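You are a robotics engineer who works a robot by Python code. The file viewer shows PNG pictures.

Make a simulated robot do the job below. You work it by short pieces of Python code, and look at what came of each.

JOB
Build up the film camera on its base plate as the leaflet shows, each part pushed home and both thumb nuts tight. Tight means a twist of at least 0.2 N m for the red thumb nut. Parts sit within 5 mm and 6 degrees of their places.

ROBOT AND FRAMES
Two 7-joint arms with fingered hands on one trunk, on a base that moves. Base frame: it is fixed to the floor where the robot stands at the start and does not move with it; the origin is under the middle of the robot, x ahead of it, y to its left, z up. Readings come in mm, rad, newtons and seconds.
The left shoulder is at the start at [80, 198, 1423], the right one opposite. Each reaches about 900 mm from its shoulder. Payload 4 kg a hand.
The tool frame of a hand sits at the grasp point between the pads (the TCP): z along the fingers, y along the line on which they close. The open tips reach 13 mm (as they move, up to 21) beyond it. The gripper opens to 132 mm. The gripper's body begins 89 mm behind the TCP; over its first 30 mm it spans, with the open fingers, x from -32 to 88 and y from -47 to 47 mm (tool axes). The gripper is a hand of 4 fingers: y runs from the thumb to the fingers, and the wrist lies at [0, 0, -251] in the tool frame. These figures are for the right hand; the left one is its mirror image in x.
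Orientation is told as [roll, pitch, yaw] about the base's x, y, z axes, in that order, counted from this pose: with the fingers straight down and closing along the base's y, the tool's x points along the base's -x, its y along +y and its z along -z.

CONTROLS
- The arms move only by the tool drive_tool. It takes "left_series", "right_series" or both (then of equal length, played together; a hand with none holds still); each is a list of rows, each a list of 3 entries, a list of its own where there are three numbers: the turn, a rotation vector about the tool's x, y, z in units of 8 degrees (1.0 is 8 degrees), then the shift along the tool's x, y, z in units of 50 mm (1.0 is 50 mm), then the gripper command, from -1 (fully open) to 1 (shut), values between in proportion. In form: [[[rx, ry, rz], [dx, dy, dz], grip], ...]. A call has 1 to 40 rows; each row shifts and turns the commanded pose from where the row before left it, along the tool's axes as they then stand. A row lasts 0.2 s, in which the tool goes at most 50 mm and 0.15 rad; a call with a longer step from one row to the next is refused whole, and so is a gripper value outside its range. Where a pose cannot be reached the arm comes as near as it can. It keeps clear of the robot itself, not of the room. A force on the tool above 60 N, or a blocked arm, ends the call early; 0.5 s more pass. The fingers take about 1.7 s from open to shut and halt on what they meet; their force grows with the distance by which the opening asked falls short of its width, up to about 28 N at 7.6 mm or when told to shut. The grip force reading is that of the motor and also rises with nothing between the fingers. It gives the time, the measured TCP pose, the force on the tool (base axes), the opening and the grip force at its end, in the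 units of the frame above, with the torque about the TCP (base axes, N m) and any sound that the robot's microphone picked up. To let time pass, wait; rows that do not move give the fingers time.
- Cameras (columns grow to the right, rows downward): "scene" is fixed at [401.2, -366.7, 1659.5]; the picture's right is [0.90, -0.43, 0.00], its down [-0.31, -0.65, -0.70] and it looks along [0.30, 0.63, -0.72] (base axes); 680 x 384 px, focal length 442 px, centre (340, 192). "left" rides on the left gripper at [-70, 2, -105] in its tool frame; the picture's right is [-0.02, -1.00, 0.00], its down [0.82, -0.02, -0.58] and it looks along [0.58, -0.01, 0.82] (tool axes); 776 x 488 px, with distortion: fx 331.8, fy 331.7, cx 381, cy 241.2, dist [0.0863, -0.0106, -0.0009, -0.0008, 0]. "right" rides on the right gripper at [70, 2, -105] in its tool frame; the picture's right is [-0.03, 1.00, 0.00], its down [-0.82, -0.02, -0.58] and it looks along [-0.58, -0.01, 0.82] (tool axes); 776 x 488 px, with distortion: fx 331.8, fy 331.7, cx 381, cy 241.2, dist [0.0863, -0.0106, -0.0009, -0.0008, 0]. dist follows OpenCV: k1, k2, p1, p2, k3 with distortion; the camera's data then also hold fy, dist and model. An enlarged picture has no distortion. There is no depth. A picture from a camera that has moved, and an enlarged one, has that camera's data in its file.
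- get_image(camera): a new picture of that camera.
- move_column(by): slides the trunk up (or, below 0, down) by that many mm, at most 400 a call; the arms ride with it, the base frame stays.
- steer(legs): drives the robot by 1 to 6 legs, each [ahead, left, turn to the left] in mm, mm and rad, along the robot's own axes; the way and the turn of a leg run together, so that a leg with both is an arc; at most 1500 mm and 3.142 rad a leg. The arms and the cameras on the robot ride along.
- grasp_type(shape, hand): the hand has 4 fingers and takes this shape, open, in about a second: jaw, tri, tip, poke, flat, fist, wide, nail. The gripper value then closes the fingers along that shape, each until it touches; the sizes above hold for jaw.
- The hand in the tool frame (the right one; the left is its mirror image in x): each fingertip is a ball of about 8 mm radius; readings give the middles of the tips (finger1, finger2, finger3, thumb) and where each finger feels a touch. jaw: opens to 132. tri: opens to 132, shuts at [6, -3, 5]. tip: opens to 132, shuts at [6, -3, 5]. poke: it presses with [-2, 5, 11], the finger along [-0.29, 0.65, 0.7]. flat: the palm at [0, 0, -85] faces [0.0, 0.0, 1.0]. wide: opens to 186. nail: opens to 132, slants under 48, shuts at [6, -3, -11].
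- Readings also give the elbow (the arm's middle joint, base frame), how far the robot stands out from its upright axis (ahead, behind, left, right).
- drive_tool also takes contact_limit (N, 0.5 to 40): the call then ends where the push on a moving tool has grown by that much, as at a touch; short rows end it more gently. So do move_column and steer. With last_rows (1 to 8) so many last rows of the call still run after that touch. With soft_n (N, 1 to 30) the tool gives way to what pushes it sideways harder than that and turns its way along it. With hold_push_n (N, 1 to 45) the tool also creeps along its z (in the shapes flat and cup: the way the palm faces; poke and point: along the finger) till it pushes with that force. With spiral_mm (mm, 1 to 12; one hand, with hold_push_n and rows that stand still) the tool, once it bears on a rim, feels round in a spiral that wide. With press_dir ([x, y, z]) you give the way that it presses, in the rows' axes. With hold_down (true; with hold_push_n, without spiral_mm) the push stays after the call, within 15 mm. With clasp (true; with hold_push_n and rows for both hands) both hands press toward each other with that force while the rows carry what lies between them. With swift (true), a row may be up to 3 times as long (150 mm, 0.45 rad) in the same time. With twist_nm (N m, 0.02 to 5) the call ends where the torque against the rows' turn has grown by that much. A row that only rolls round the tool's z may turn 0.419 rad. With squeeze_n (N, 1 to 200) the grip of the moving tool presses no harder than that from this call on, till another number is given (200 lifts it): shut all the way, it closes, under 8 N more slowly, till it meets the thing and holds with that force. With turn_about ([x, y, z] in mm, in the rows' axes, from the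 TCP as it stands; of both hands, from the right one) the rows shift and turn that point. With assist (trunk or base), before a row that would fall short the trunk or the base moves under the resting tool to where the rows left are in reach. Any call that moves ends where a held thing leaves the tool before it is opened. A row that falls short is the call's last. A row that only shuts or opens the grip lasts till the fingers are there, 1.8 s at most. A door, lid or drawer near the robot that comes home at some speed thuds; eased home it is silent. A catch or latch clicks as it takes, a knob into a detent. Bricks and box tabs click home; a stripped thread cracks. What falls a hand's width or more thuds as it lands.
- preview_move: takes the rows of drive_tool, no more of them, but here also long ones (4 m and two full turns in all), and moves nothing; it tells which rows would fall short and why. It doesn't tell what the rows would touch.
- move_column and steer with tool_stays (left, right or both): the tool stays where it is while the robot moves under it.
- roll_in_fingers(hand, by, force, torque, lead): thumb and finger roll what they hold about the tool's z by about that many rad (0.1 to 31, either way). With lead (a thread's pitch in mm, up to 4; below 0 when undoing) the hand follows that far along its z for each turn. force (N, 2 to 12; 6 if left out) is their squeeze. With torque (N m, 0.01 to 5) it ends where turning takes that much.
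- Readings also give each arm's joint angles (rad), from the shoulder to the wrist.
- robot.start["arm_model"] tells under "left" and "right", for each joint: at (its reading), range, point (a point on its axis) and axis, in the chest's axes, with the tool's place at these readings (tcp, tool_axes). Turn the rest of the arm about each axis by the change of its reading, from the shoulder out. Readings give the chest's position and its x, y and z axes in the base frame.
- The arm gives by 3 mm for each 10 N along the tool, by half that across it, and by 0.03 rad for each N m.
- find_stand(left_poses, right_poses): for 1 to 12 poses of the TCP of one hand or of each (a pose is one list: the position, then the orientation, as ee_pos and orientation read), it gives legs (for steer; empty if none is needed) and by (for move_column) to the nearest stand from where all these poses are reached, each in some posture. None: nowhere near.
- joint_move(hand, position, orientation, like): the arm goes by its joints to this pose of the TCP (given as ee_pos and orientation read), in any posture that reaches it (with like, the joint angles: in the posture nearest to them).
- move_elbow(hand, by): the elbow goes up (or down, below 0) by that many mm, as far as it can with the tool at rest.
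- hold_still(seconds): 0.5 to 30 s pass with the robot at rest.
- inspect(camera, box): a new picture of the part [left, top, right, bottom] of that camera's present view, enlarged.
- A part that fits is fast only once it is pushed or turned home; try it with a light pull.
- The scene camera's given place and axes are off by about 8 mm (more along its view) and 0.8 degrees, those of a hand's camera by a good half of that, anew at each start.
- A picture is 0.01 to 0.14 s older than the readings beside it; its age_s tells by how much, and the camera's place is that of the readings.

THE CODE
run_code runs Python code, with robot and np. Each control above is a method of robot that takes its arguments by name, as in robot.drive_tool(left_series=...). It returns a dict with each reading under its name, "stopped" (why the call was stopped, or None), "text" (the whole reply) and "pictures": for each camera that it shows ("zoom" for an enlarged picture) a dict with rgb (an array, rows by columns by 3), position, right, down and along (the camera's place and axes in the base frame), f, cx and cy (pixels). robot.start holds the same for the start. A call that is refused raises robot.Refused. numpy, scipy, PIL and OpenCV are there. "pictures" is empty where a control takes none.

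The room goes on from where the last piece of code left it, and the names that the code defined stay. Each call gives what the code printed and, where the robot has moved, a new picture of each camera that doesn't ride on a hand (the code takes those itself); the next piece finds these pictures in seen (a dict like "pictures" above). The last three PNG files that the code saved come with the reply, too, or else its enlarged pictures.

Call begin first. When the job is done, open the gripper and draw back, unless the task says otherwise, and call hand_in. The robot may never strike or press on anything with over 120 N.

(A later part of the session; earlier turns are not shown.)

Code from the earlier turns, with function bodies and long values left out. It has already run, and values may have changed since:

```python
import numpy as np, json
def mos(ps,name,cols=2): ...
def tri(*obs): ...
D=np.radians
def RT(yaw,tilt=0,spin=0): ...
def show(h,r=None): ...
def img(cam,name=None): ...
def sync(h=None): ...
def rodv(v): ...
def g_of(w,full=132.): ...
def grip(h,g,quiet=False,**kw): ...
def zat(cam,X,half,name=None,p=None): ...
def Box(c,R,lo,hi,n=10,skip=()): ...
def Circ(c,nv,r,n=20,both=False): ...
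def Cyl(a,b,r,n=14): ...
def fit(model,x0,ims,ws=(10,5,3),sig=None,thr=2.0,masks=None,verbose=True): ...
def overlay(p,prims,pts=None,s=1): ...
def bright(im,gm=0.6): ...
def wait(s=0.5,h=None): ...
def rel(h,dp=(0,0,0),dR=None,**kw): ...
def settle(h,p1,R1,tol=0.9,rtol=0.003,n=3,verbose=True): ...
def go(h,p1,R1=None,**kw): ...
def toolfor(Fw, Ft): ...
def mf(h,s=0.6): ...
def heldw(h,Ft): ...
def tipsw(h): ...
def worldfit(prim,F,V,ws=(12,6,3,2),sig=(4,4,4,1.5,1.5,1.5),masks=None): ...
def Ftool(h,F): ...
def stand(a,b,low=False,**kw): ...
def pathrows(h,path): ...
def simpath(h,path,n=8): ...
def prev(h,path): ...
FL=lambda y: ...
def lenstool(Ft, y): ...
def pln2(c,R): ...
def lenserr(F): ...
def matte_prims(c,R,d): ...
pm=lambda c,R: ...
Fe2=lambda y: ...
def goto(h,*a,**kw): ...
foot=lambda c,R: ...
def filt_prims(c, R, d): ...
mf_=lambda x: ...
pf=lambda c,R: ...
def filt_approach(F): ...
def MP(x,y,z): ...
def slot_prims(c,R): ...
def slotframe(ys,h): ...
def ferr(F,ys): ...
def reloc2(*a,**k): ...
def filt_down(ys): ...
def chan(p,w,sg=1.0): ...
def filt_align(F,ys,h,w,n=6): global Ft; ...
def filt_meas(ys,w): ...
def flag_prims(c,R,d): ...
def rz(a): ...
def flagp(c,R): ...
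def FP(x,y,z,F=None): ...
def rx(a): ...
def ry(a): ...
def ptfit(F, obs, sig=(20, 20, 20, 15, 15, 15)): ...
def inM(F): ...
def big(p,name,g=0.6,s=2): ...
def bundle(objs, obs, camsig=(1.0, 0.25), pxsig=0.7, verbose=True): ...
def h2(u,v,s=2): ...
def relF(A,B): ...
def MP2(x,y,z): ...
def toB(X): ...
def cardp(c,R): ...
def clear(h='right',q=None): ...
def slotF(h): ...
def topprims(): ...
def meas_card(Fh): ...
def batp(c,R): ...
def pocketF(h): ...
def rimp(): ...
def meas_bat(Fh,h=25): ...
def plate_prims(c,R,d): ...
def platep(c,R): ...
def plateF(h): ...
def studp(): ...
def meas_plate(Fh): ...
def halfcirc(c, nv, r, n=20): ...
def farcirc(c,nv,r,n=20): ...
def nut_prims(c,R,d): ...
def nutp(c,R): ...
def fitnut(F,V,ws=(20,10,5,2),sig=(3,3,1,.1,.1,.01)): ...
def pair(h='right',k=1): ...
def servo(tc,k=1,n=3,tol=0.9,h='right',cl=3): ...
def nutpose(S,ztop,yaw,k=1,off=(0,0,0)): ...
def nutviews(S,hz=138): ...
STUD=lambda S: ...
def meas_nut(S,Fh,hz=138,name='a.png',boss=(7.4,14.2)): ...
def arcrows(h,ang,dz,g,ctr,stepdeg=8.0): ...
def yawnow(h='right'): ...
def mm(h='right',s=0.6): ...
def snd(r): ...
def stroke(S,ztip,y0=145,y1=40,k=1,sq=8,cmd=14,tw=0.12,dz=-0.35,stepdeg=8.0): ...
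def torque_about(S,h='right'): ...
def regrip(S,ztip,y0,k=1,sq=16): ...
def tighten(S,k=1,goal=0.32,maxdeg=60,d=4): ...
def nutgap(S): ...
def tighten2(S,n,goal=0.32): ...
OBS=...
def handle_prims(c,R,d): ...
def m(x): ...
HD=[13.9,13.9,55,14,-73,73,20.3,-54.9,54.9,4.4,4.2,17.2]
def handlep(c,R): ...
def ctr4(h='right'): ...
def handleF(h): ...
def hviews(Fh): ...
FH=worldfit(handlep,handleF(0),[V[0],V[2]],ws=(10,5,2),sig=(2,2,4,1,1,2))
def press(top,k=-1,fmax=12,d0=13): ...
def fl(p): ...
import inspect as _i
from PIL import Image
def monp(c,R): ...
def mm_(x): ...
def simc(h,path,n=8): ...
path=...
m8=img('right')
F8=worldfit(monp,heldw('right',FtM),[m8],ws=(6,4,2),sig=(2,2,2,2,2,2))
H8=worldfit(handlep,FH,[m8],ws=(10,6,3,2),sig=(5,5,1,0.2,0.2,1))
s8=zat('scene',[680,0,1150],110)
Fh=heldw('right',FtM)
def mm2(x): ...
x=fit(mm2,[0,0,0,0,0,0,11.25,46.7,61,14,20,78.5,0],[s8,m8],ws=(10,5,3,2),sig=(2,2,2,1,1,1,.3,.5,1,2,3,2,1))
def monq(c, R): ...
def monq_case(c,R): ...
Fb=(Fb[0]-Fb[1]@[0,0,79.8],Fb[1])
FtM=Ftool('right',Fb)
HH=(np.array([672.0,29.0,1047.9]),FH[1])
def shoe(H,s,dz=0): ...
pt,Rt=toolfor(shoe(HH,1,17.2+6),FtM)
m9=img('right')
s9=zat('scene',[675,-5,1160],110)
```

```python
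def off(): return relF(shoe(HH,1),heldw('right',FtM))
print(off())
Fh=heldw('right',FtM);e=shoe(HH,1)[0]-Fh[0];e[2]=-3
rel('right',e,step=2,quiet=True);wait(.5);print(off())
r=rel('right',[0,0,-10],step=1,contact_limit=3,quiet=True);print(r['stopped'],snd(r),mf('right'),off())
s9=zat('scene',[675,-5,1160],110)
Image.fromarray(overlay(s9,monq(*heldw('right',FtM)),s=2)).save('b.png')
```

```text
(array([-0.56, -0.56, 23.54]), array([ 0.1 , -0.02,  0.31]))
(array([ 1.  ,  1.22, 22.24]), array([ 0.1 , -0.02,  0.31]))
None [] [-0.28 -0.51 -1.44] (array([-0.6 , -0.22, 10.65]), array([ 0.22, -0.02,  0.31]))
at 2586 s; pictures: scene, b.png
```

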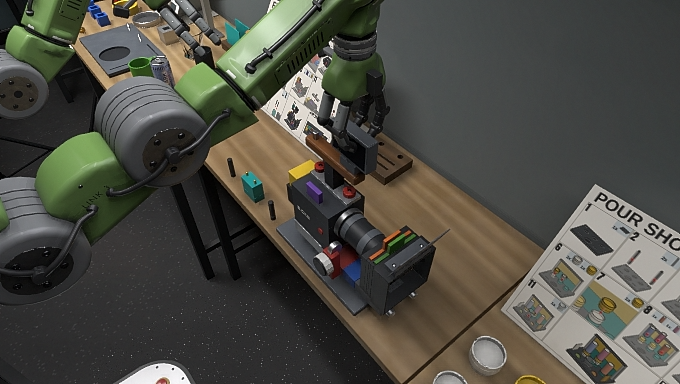

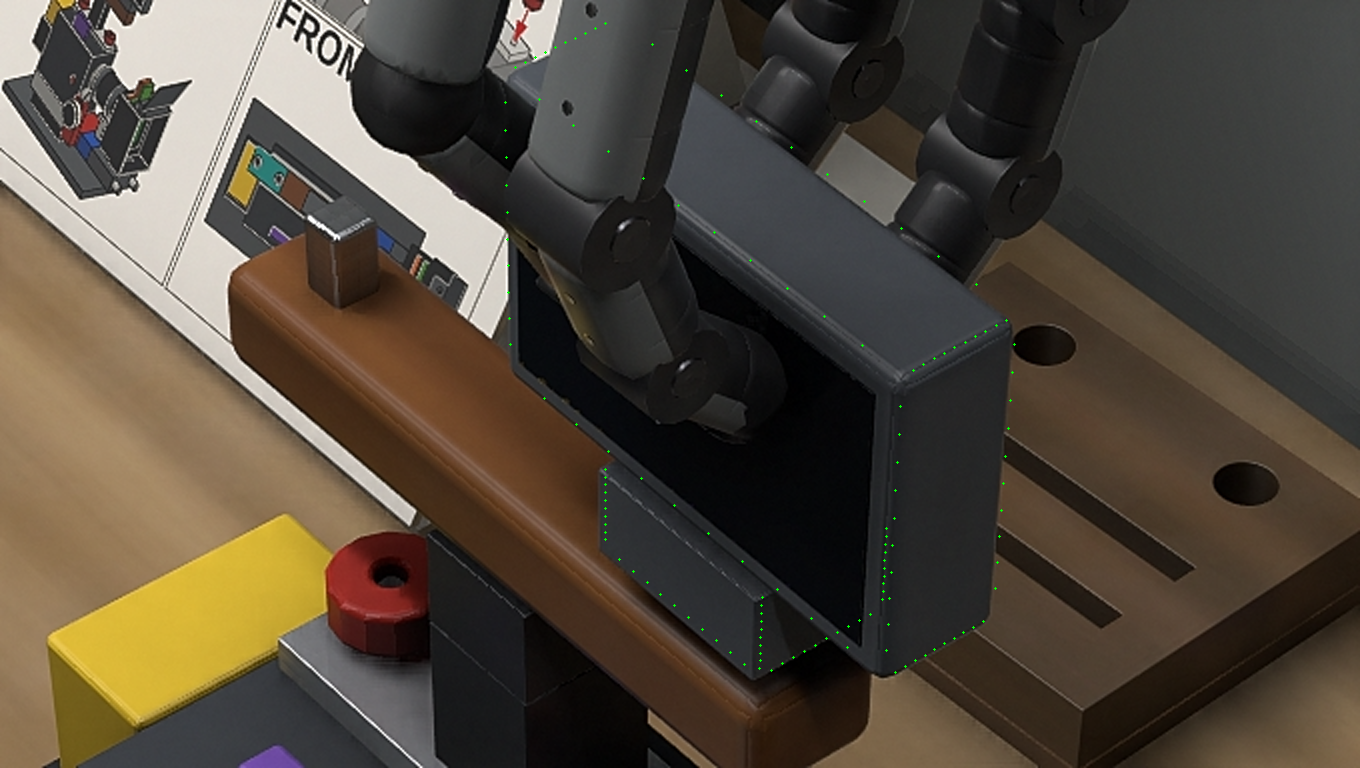

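```python
r=rel('right',[0,0,-13],step=1,contact_limit=4,quiet=True);print(r['stopped'],snd(r),mf('right'),off())
for i in range(4):
    f=mf('right')
    if f[2]>7:break
    r=rel('right',[0,0,-1.3],step=1,quiet=True);print(snd(r),mf('right'),off()[0])
s9=zat('scene',[675,-5,1160],110)
Image.fromarray(overlay(s9,monq(*shoe(HH,1)),s=2)).save('b.png')
```

```text
R t 2589.3 p [ 671.8  -24.9 1193.9] z[0.009, -0.005, -1.0] y[1.0, 0.016, 0.009] F [ 0.3 -0.5 -1.2] M [-0.01  0.06 -0.02] op 19.5 gf 15.9 q [-0.01  0.55  1.16  0.31  2.01  2.68  2.  ] el [ 371.  -32. 1349.] STOP stopped in row 13 (right hand): the force on the tool changed by as much as was asked; the commanded pose now lies on the row's line, as far along as the tool got
stopped in row 13 (right hand): the force on the tool changed by as much as was asked; the commanded pose now lies on the row's line, as far along as the tool got [] [-0.11 -0.5  -1.62] (array([-1.15, -0.12,  3.34]), array([ 0.1 , -0.02,  0.31]))
[] [-0.1  -0.7  -1.14] [-0.03  2.52  0.95]
[] [-0.76 -1.36  1.95] [-1.22  1.47  2.15]
[] [-0.68 -1.67  3.95] [-0.32  0.46  1.64]
[] [ 0.04 -1.71  4.73] [0.02 0.81 1.44]
at 2598 s; pictures: scene, b.png
```

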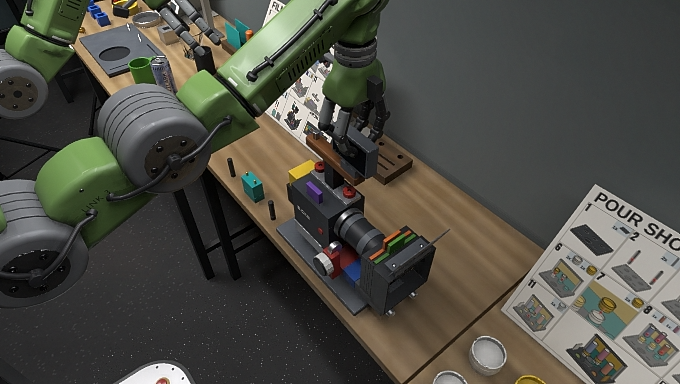

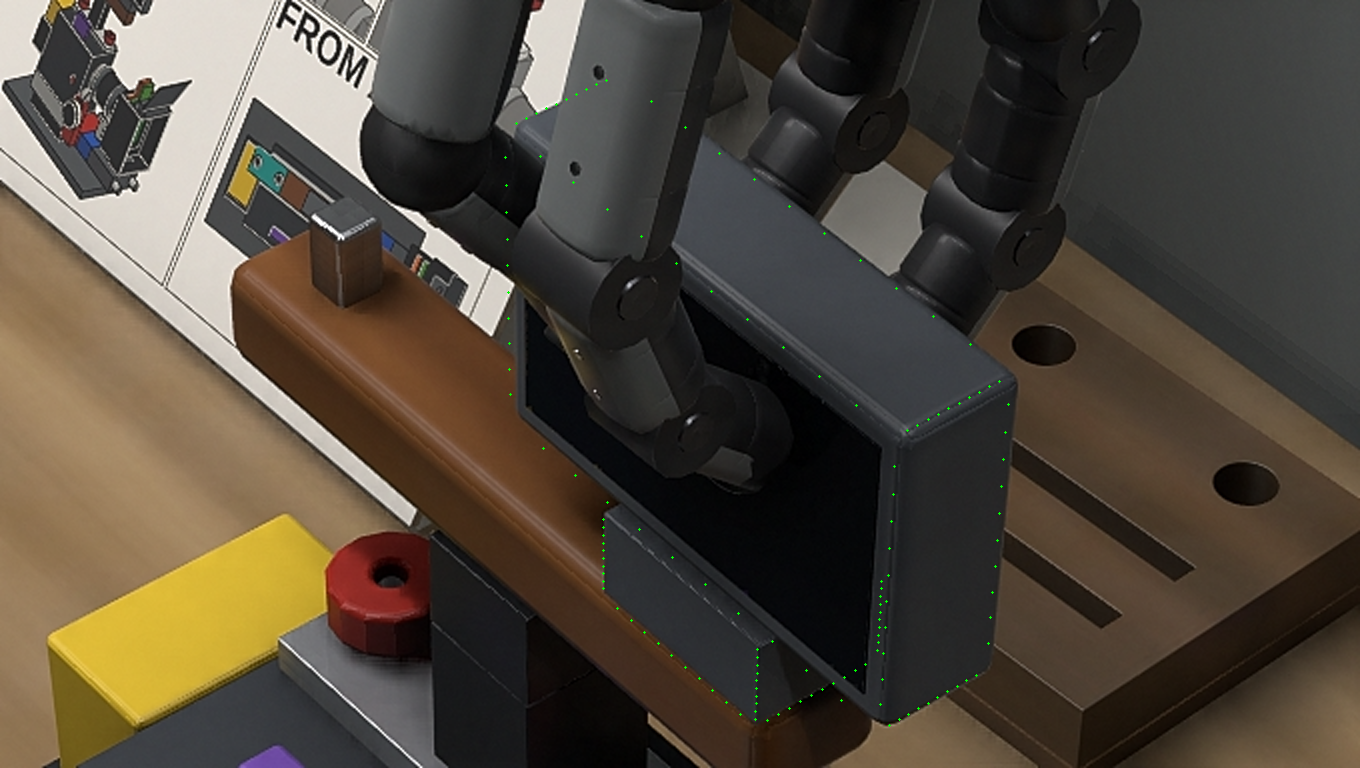

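```python
rel('right',[0,0,2.5],step=1,quiet=True);print(mf('right'))
grip('right',g_of(42),squeeze_n=200,quiet=True);wait(.5)
rel('right',[0,0,38],step=6,quiet=True,contact_limit=4);wait(.5)
s10=zat('scene',[675,-5,1160],110)
Image.fromarray(overlay(s10,monq(*shoe(HH,1)),s=2)).save('b.png')
show('right')
```

```text
[ 0.24 -0.31  0.31]
R t 2603.6 p [ 672.2  -24.5 1229.3] z[0.009, -0.003, -1.0] y[1.0, 0.015, 0.009] F [ 0.1 -0.5 -0.1] M [-0.01 -0.02  0.02] op 40.4 gf 0.0 q [-0.01  0.63  1.21  0.2   1.94  2.75  1.95] el [ 380.  -25. 1378.] 
at 2604 s; pictures: scene, b.png
```

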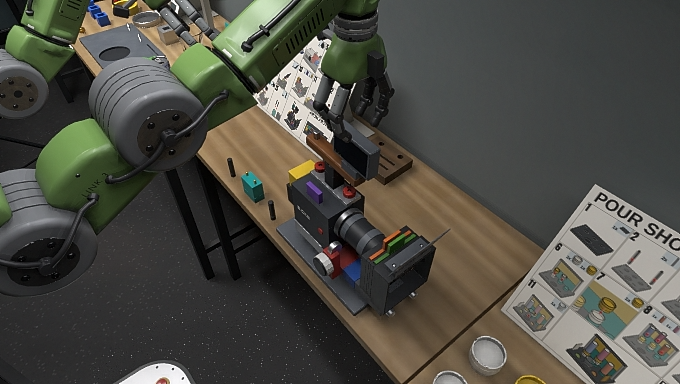

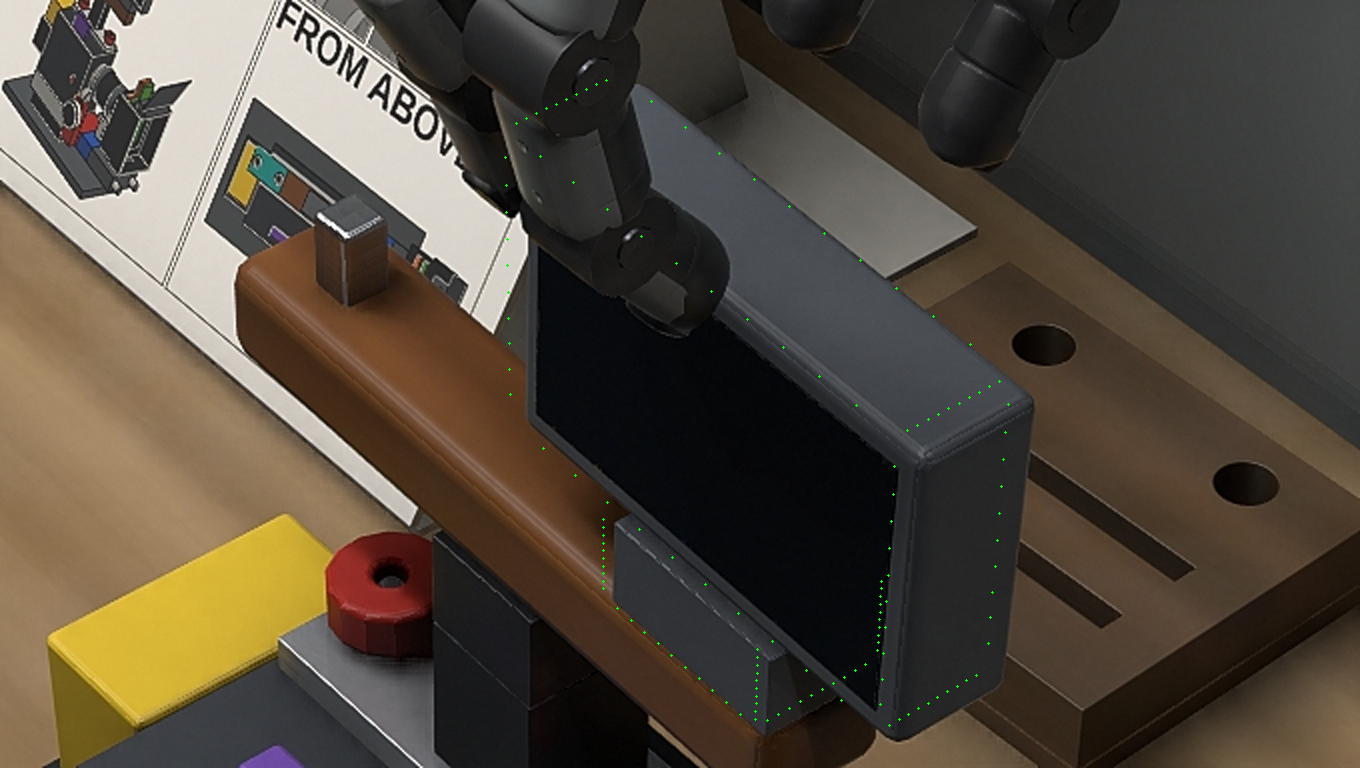

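```python
m10=img('right')
def hbar(c,R): return [Box(c,R,[-14,-73,55],[14,73,75.3]),Box(c,R,[-4.4,-54.9-4.2,75.3],[4.4,-54.9+4.2,92.5],skip=((2,0),)),Box(c,R,[-13.9,-13.9,0],[13.9,13.9,55],skip=((2,1),))]
Fm10=ptfit(shoe(HH,1),[(s10,[11.2,47,79.5],(918/2,462/2)),(s10,[-11.2,47,79.5],(1034/2,402/2)),(s10,[13,19.7,0],(767/2,732/2)),(s10,[13,-19.7,19],(616/2,522/2)),(s10,[11.2,-47,19],(528/2,418/2))],sig=(1.5,3,.5,3,1,2))
Fm10=worldfit(monq,Fm10,[s10],ws=(5,3,2),sig=(1,2,.5,2,1,1))
print(relF(shoe(HH,1),Fm10))
H10=worldfit(hbar,HH,[s10],ws=(6,3,2),sig=(.5,.5,.5,2,2,1));print(relF(HH,H10))
Image.fromarray(overlay(s10,monq(*Fm10)+hbar(*H10),s=2)).save('b.png')
Image.fromarray(overlay(m10,monq(*Fm10)+hbar(*H10),s=2)).save('a.png')
```

```text
ptfit [ 0.79 -2.48 -0.08  1.98 -0.23 -0.41] res [ 0.2  0.4 -0.4 -0.6 -0.2  2.1  1.3 -3.1 -1.1  1.1]
fit [-0.61  0.31 -0.05  0.06  0.73  0.64] sd [0.28 0.34 0.4  0.09 0.12 0.13] n 121 inl 100
(array([-0.18,  2.17, -0.14]), array([-2.03, -0.5 ,  0.21]))
fit [ 0.2  -0.2  -0.38  0.06  0.88  0.06] sd [0.27 0.33 0.31 0.13 0.16 0.1 ] n 144 inl 91
(array([-0.2 ,  0.2 , -0.38]), array([-0.06, -0.88,  0.06]))
at 2604 s; pictures: b.png, a.png
```

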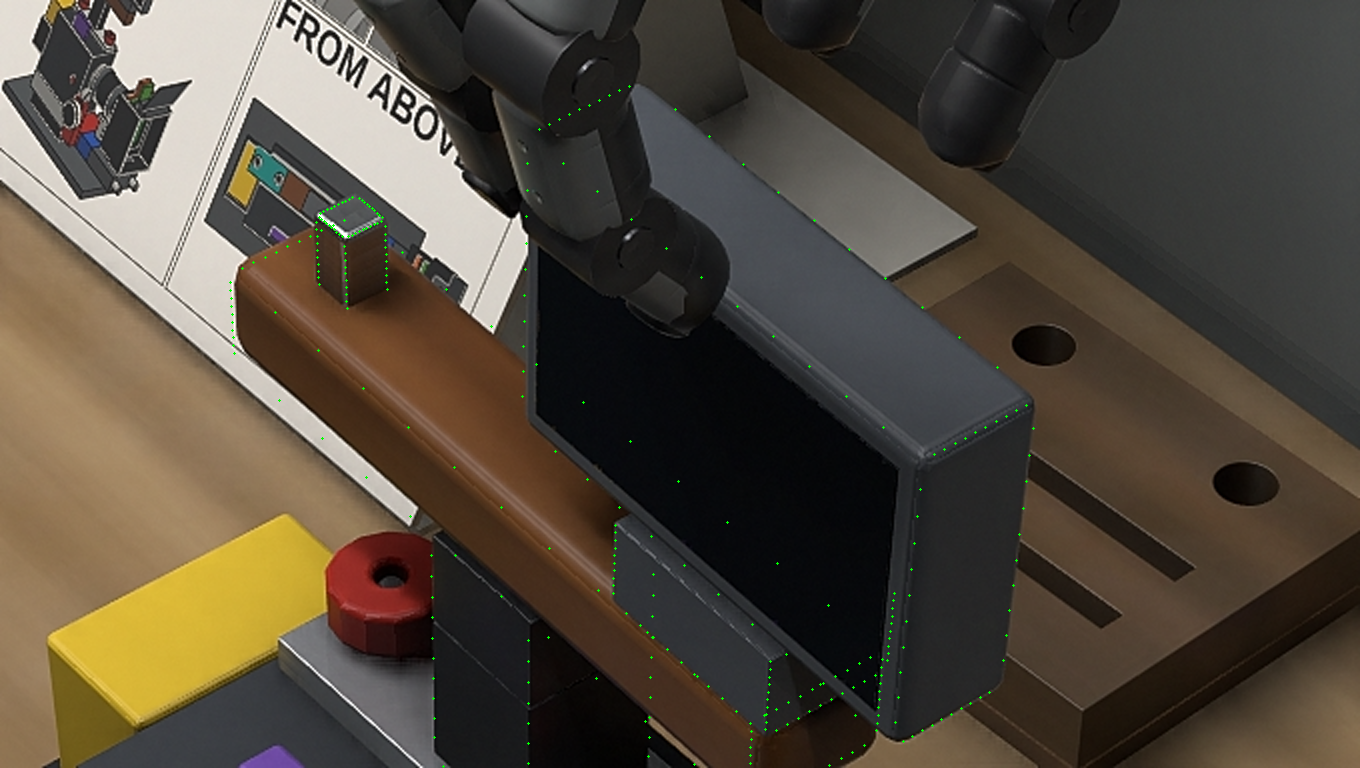

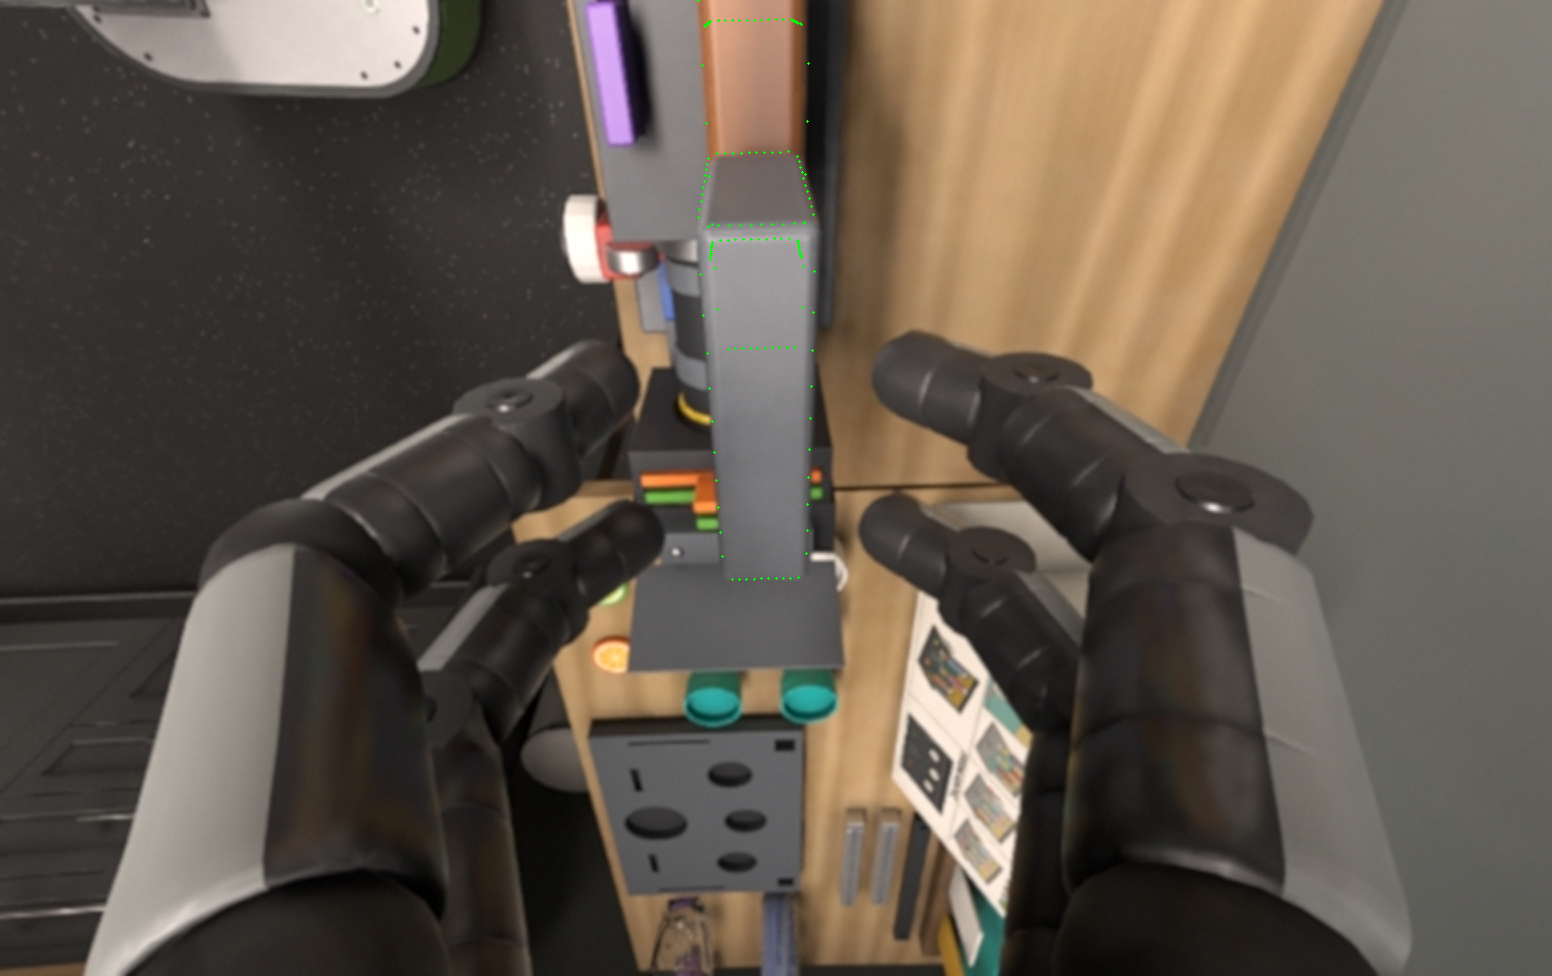

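```python
grip('right',g_of(2),quiet=True);wait(.5)
top=Fm10[0]+Fm10[1]@[0,0,79.5];print(top,ctr4())
e=top+[0,4,14]-ctr4();rel('right',e,step=4,quiet=True,contact_limit=3)
r=rel('right',[0,0,-10],step=1,contact_limit=3,quiet=True);print(r['stopped'] is not None,ctr4()-top)
for i in range(7):
    r=rel('right',[0,0,-1.6],step=1,quiet=True);f=mf('right');print((ctr4()-top).round(1),f,snd(r))
    if f[2]>9:break
s11=zat('scene',[675,-5,1160],110)
rel('right',[0,0,30],step=4,quiet=True);wait(.5)
s12=zat('scene',[675,-5,1160],110)
mos([overlay(s,monq(*Fm10)) for s in (s10,s11,s12)],'o.png')
```

```text
[ 672.75  -30.73 1202.57] [ 673.03  -24.69 1224.06]
R t 2609.4 p [ 671.6  -25.6 1219.4] z[0.009, -0.003, -1.0] y[1.0, 0.015, 0.009] F [-0.4  0.6 -0.2] M [-0.01 -0.03 -0.02] op 0.0 gf 27.6 q [-0.01  0.6   1.19  0.24  1.96  2.74  1.96] el [ 375.  -28. 1366.] STOP stopped in row 9 (right hand): the force on the tool changed by as much as was asked; the commanded pose now lies on the row's line, as far along as the tool got
True [-0.25  4.89 12.12]
[ 1.   4.9 11.9] [ 0.03 -0.21 -0.3 ] []
[ 1.1  5.  12. ] [-0.07 -0.05  0.72] []
[ 0.8  4.8 11.8] [-0.03 -0.01  3.4 ] []
[ 0.3  3.5 11. ] [0.34 0.04 6.76] []
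[ 0.5  3.8 10.9] [-0.07 -0.46 10.31] []
at 2618 s; pictures: scene, o.png
```

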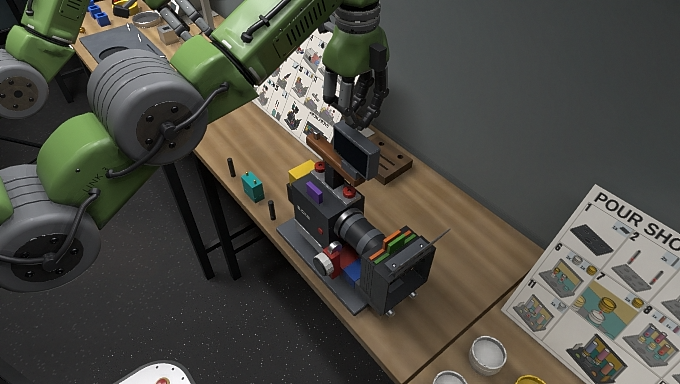

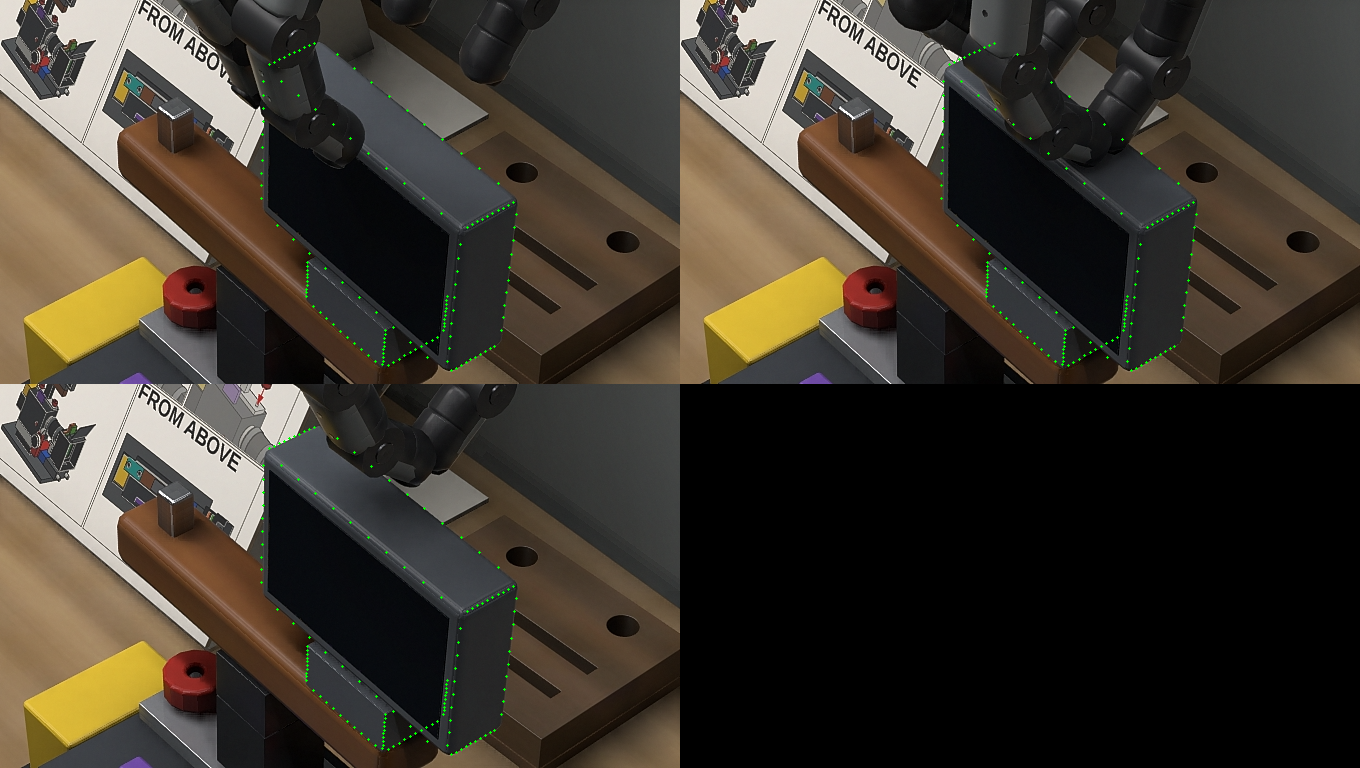

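```python
OBS['monitor']=([658,-82,1120],[686,25,1206]);OBS['bat']=([615,100,930],[700,170,1075])
simc('left',[([470,560,1250.],RT(-20,30,170))])
goto('left',[470,560,1250.],RT(-20,30,170),quiet=True)
path=[([660,140,1245.],RT(-90)),([625,250,1180],RT(-90)),([604,268,985],RT(-90)),([604,268,905],RT(-90))]
simc('right',path);prev('right',path)
```

```text
sim [ 470.  560. 1250.] [ 0.82 -0.47  1.63  1.26  1.85 -2.83 -0.92] el [ 189.  429. 1248.] err 0.077 bat 393
Traceback (most recent call last):
  File "code277", line 3, in <module>
    goto('left',[470,560,1250.],RT(-20,30,170),quiet=True)
    ~~~~^^^^^^^^^^^^^^^^^^^^^^^^^^^^^^^^^^^^^^^^^^^^^^^^^^
  File "code106", line 3, in goto
    r=_goto(h,*a,**kw)
  File "code15", line 27, in goto
    raise RuntimeError(pv['text'].split('\n')[0])
RuntimeError: left hand would fall short: row 5, 6 (row 5: joint 3, 6 at its end (1 is at the shoulder); short by 29.0 mm and 0.0 rad; no clear posture reaches the last pose from here; it does with the base -71.0 mm ahead and 71.0 to the left; it does with the tool turned by [0.227, 0.017, 0.122] rad about the base axes; with assist the robot looks for a place from which the rows are in reach)
at 2618 s; pictures: scene
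```

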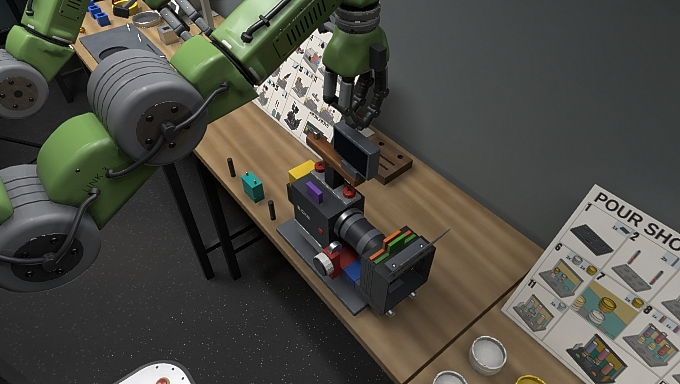

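```python
simc('left',[([590,580,1250.],RT(0,35,170))])
goto('left',[590,580,1250.],RT(0,35,170),quiet=True)
path=[([660,140,1245.],RT(-90)),([625,250,1180],RT(-90)),([604,268,985],RT(-90)),([604,268,905],RT(-90))]
simc('right',path);prev('right',path)
```

```text
sim [ 590.  580. 1250.] [ 0.6  -0.09  1.37  1.13  1.25 -2.39 -0.9 ] el [ 256.  450. 1252.] err 0.000 bat 385
  sim [ 660.  140. 1245.] [-0.31  0.79  1.04  0.23  1.87  2.83  2.18] el [ 387.   52. 1387.] err 0.000 monitor 214
  sim [ 625.  250. 1180.] [-0.51  0.73  0.77  0.53  1.94  2.76  2.45] el [ 373.  108. 1328.] err 0.000 monitor 225
  sim [604. 268. 985.] [-0.56  0.66  0.24  0.85  2.38  2.18  2.94] el [ 344.  105. 1218.] err 0.000 bat 131
  sim [604. 268. 905.] [-0.54  0.9  -0.42  1.15  2.5   2.    2.97] el [ 334.   93. 1191.] err 0.109 bat 73
  sim [ 660.  140. 1245.] [-0.31  0.79  1.04  0.23  1.87  2.83  2.18] el [ 387.   52. 1387.] err 0.000
  sim [ 625.  250. 1180.] [-0.51  0.73  0.77  0.53  1.94  2.76  2.45] el [ 373.  108. 1328.] err 0.000
  sim [604. 268. 985.] [-0.56  0.66  0.24  0.85  2.38  2.18  2.94] el [ 344.  105. 1218.] err 0.000
  sim [604. 268. 905.] [-0.54  0.9  -0.42  1.15  2.5   2.    2.97] el [ 334.   93. 1191.] err 0.109
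12 right hand would fall short: row 12 (row 12: joint 7 at its end (1 is at the shoulder); short by 42.0 mm and 0.0 rad; another posture of the arm reaches the last pose; with assist the robot looks for a place from which the rows are in reach)
at 2619 s; pictures: scene
```

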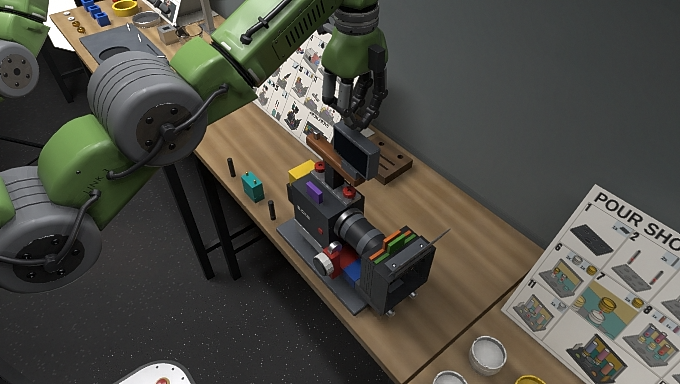

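```python
goto('right',[665,60,1250.],RT(-90),quiet=True)
r=stand(45,300);wait(.8);sync('right');sync('left');show('right')
path=[([625,255,1180],RT(-90)),([604,268,985],RT(-90)),([604,268,905],RT(-90)),([604,268,1100],RT(-90)),([640,220,1210],RT(-90)),([672,84,1210],RT(-90)),([672,84,1165],RT(-90))]
simc('right',path);prev('right',path)
```

```text
base [ 43.97 299.56  -0.02] None chest [  48.64  307.38 1427.9 ]
R t 2624.2 p [ 664.9  194.5 1247.3] z[0.004, -0.001, -1.0] y[1.0, -0.007, 0.004] F [ 0.3  0.1 -0.5] M [ 0.01  0.01 -0.03] op 0.0 gf 27.9 q [-0.16  0.71  1.17  0.18  1.85  2.86  2.02] el [ 377.  146. 1387.] 
  sim [ 625.  255. 1180.] [-0.29  0.43  1.21  0.41  1.89  2.82  2.18] el [ 349.  173. 1323.] err 0.001 monitor 253
  sim [604. 268. 985.] [-0.33  0.29  0.62  0.93  2.29  2.31  2.62] el [ 316.  171. 1193.] err 0.000 bat 134
  sim [604. 268. 905.] [-0.33  0.36  0.39  0.89  2.48  2.    2.81] el [ 313.  170. 1173.] err 0.001 bat 72
  sim [ 604.  268. 1100.] [-0.33  0.27  0.99  0.76  1.97  2.72  2.3 ] el [ 329.  175. 1251.] err 0.000 bat 89
  sim [ 640.  220. 1210.] [-0.22  0.52  1.25  0.29  1.87  2.83  2.09] el [ 360.  158. 1352.] err 0.000 monitor 229
  sim [ 672.   84. 1210.] [0.04 0.63 1.13 0.26 1.97 2.73 1.93] el [ 382.   96. 1361.] err 0.000 monitor 195
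  sim [ 672.   84. 1165.] [0.04 0.55 1.04 0.41 2.04 2.65 2.  ] el [ 379.   96. 1324.] err 0.000 monitor 156
  sim [ 625.  255. 1180.] [-0.29  0.43  1.21  0.41  1.89  2.82  2.18] el [ 349.  173. 1323.] err 0.001
  sim [604. 268. 985.] [-0.33  0.29  0.62  0.93  2.29  2.31  2.62] el [ 316.  171. 1193.] err 0.000
  sim [604. 268. 905.] [-0.33  0.36  0.39  0.89  2.48  2.    2.81] el [ 313.  170. 1173.] err 0.001
  sim [ 604.  268. 1100.] [-0.33  0.27  0.99  0.76  1.97  2.72  2.3 ] el [ 329.  175. 1251.] err 0.000
  sim [ 640.  220. 1210.] [-0.22  0.52  1.25  0.29  1.87  2.83  2.09] el [ 360.  158. 1352.] err 0.000
  sim [ 672.   84. 1210.] [0.04 0.63 1.13 0.26 1.97 2.73 1.93] el [ 382.   96. 1361.] err 0.000
  sim [ 672.   84. 1165.] [0.04 0.55 1.04 0.41 2.04 2.65 2.  ] el [ 379.   96. 1324.] err 0.000
19 every row is in reach
at 2624 s; pictures: scene
```

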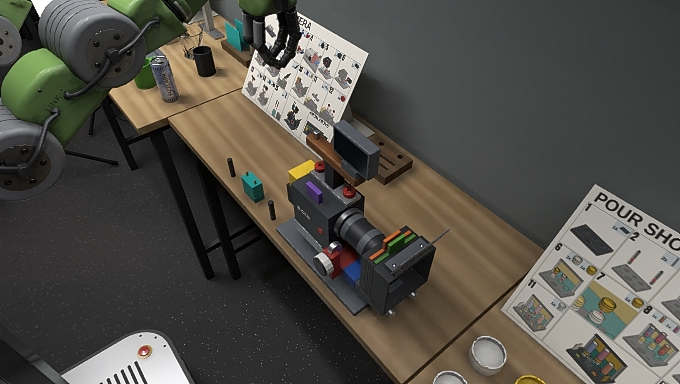

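```python
T0=zat('scene',[604,268,890],60)
goto('right',[665,275,1170],RT(-90),g=g_of(60),quiet=True)
go('right',[665,275,985],RT(-90),step=30);wait(.6)
t1=img('right');T1=zat('right',[604,268,890],60,p=t1)
go('right',[604,275,975],RT(-90),step=20);wait(.6)
t2=img('right');T2=zat('right',[604,268,895],60,p=t2)
mos([T0,bright(T1['rgb']),bright(T2['rgb']),t2],'o.png')
```

```text
R t 2628.7 p [663.8 274.5 985.7] z[-0.001, 0.001, -1.0] y[1.0, -0.001, -0.001] F [ 0.1 -0.5  0.3] M [ 0.04  0.01 -0.02] op 59.3 gf 0.1 q [-0.31  0.59  0.44  0.67  2.42  2.1   2.72] el [ 366.  183. 1234.] 
R t 2632.3 p [603.3 276.8 976.6] z[-0.001, 0.001, -1.0] y[1.0, -0.001, -0.001] F [ 0.   0.6 -0.3] M [ 0.01  0.01 -0.02] op 59.3 gf 0.1 q [-0.34  0.28  0.64  0.88  2.33  2.26  2.66] el [ 314.  174. 1195.]
at 2633 s; pictures: scene, o.png
```

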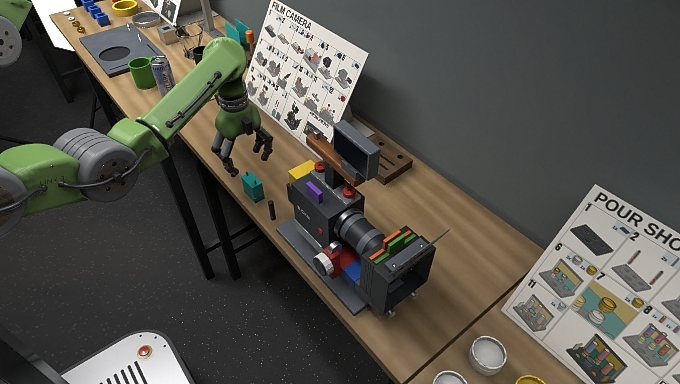

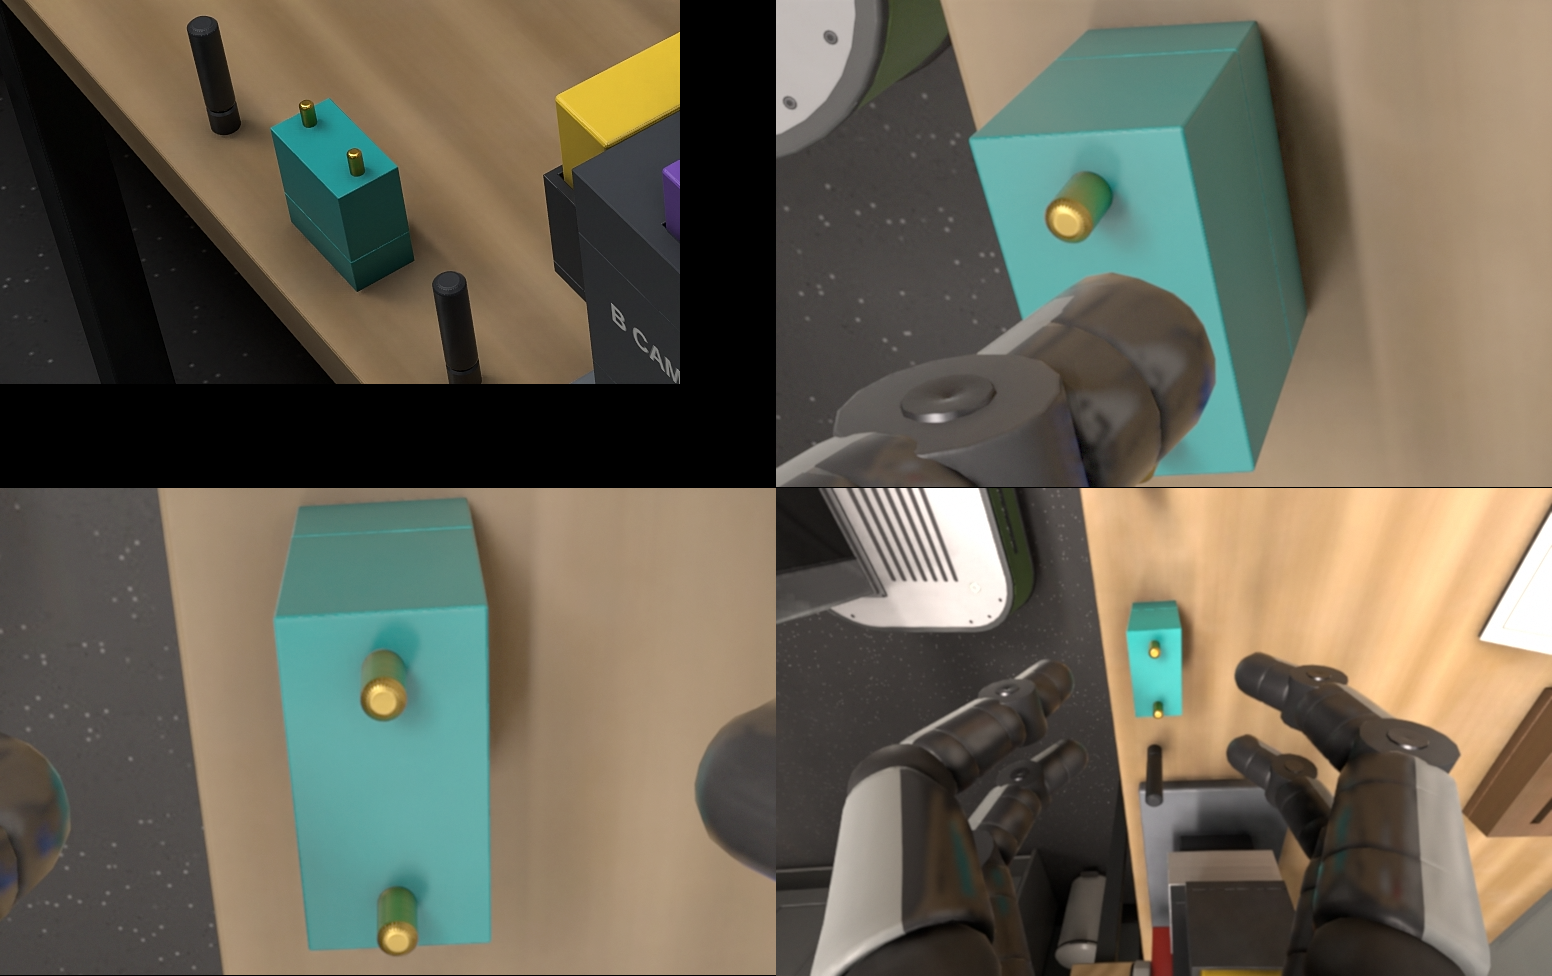

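```python
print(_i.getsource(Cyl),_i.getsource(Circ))
o=lambda u,v:(u-776,v)
A=[tri((T1,(972-776,141)),(T2,(276,619-488))),tri((T1,(1183-776,128)),(T2,(487,606-488))),tri((T1,(1254-776,468)),(T2,(491,942-488))),tri((T1,(1068-776,220)),(T2,(384,699-488))),tri((T1,(1257-776,21)),(T2,(467,499-488)))]
for a in A: print(a)
print(tri((T0,(355,154)),(T2,(397,939-488))),tri((T0,(307,104)),(T2,(384,699-488))))
```

```text
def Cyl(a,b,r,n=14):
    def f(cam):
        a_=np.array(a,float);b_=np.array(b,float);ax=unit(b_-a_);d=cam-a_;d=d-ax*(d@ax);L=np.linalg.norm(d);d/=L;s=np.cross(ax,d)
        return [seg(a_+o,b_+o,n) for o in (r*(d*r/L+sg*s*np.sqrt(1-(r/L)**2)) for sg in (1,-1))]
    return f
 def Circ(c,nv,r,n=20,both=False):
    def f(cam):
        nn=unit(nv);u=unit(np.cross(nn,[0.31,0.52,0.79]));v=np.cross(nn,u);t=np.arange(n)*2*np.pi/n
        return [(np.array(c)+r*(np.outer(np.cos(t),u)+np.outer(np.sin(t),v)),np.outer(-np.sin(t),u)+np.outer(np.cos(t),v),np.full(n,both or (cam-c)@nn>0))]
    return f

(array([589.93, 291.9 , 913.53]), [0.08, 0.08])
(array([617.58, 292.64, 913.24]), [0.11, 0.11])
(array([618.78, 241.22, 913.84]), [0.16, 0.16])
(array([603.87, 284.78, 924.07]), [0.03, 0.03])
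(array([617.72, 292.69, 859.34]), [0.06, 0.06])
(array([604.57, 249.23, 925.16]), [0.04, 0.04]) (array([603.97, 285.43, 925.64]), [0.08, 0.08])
at 2633 s; pictures: none, as the robot has not moved
```

```python
def teal_(c,R,d):  # frame at bottom centre
    o=[Box(c,R,[-d[0],-d[1],0],[d[0],d[1],d[2]])]
    for s in (-1,1):
        o.append(Cyl(c+R@[0,s*d[3],d[2]+1],c+R@[0,s*d[3],d[2]+d[5]-2],d[4],n=6))
    return o
def mt(x): return teal_(np.array([x[0],x[1],x[2]]),rz(x[3]),x[4:])
x=fit(mt,[604.2,266.8,860.5,1.3,13.9,25.8,53,17.8,2.8,11],[T1,T2,T0],ws=(8,4,2),sig=(3,3,2,2,1,1,2,1,.5,.3))
TD=x[4:].copy();FT=(x[:3].copy(),rz(x[3]))
def tealp(c,R): return teal_(c,R,TD)
mos([overlay(p,tealp(*FT)) for p in (T0,T1,T2)],'o.png')
```

```text
fit [604.21 267.   860.03   1.13  13.97  25.84  54.54  17.62   2.92  11.  ] sd [0.02 0.05 0.18 0.06 0.02 0.03 0.18 0.06 0.03 0.3 ] n 313 inl 184
at 2633 s; pictures: o.png
```

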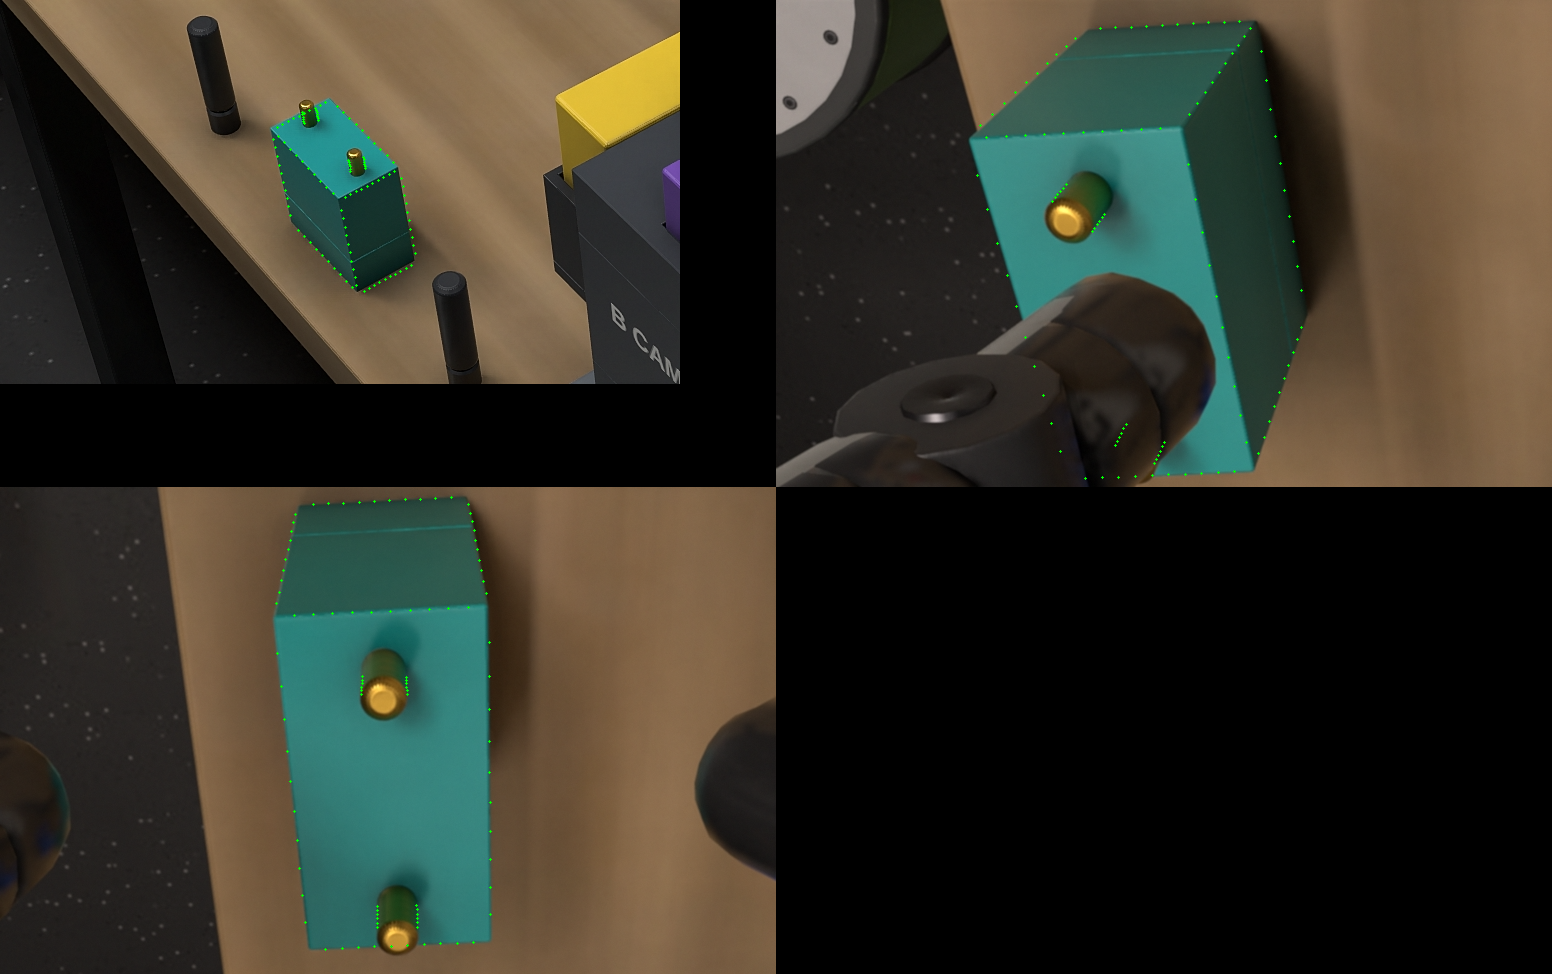

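```python
Rg=RT(-90+1.1)
go('right',[604.2,267,940],Rg,step=10,g=g_of(46))
r=goto('right',[604.2,267,903],Rg,step=4,contact_limit=3,quiet=True);print(r['stopped'])
settle('right',[604.2,267,903],Rg);wait(.5)
t3=img('right');F3=worldfit(tealp,FT,[t3],ws=(6,4,2),sig=(3,3,1,.1,.1,1));print(F3[0],ctr4(),tipsw('right').round(1))
Image.fromarray(overlay(t3,tealp(*F3),tipsw('right'),s=2)).save('a.png')
```

```text
R t 2635.7 p [603.8 266.4 939.8] z[-0.003, 0.004, -1.0] y[1.0, 0.019, -0.003] F [-0.5  0.4  0.2] M [ 0.02 -0.04 -0.03] op 45.3 gf 0.0 q [-0.32  0.29  0.55  0.89  2.4   2.14  2.7 ] el [ 310.  166. 1180.] 
None
R t 2639.6 p [604.4 266.9 903.6] z[-0.004, -0.0, -1.0] y[1.0, 0.019, -0.004] F [ 0.1 -0.  -1.3] M [ 0.01  0.02 -0.01] op 45.3 gf 0.1 q [-0.33  0.34  0.44  0.86  2.48  2.    2.78] el [ 310.  167. 1175.] 
fit [ 0.07  0.65  0.23 -0.03 -0.   -0.06] sd [0.1  0.16 0.28 0.09 0.09 0.18] n 94 inl 92
[604.28 267.65 860.27] [604.77 267.05 898.02] [[635.  285.6 897.8]
 [635.7 249.7 898.7]
 [575.2 248.4 898.2]
 [573.2 284.5 897.4]]
at 2640 s; pictures: scene, a.png
```

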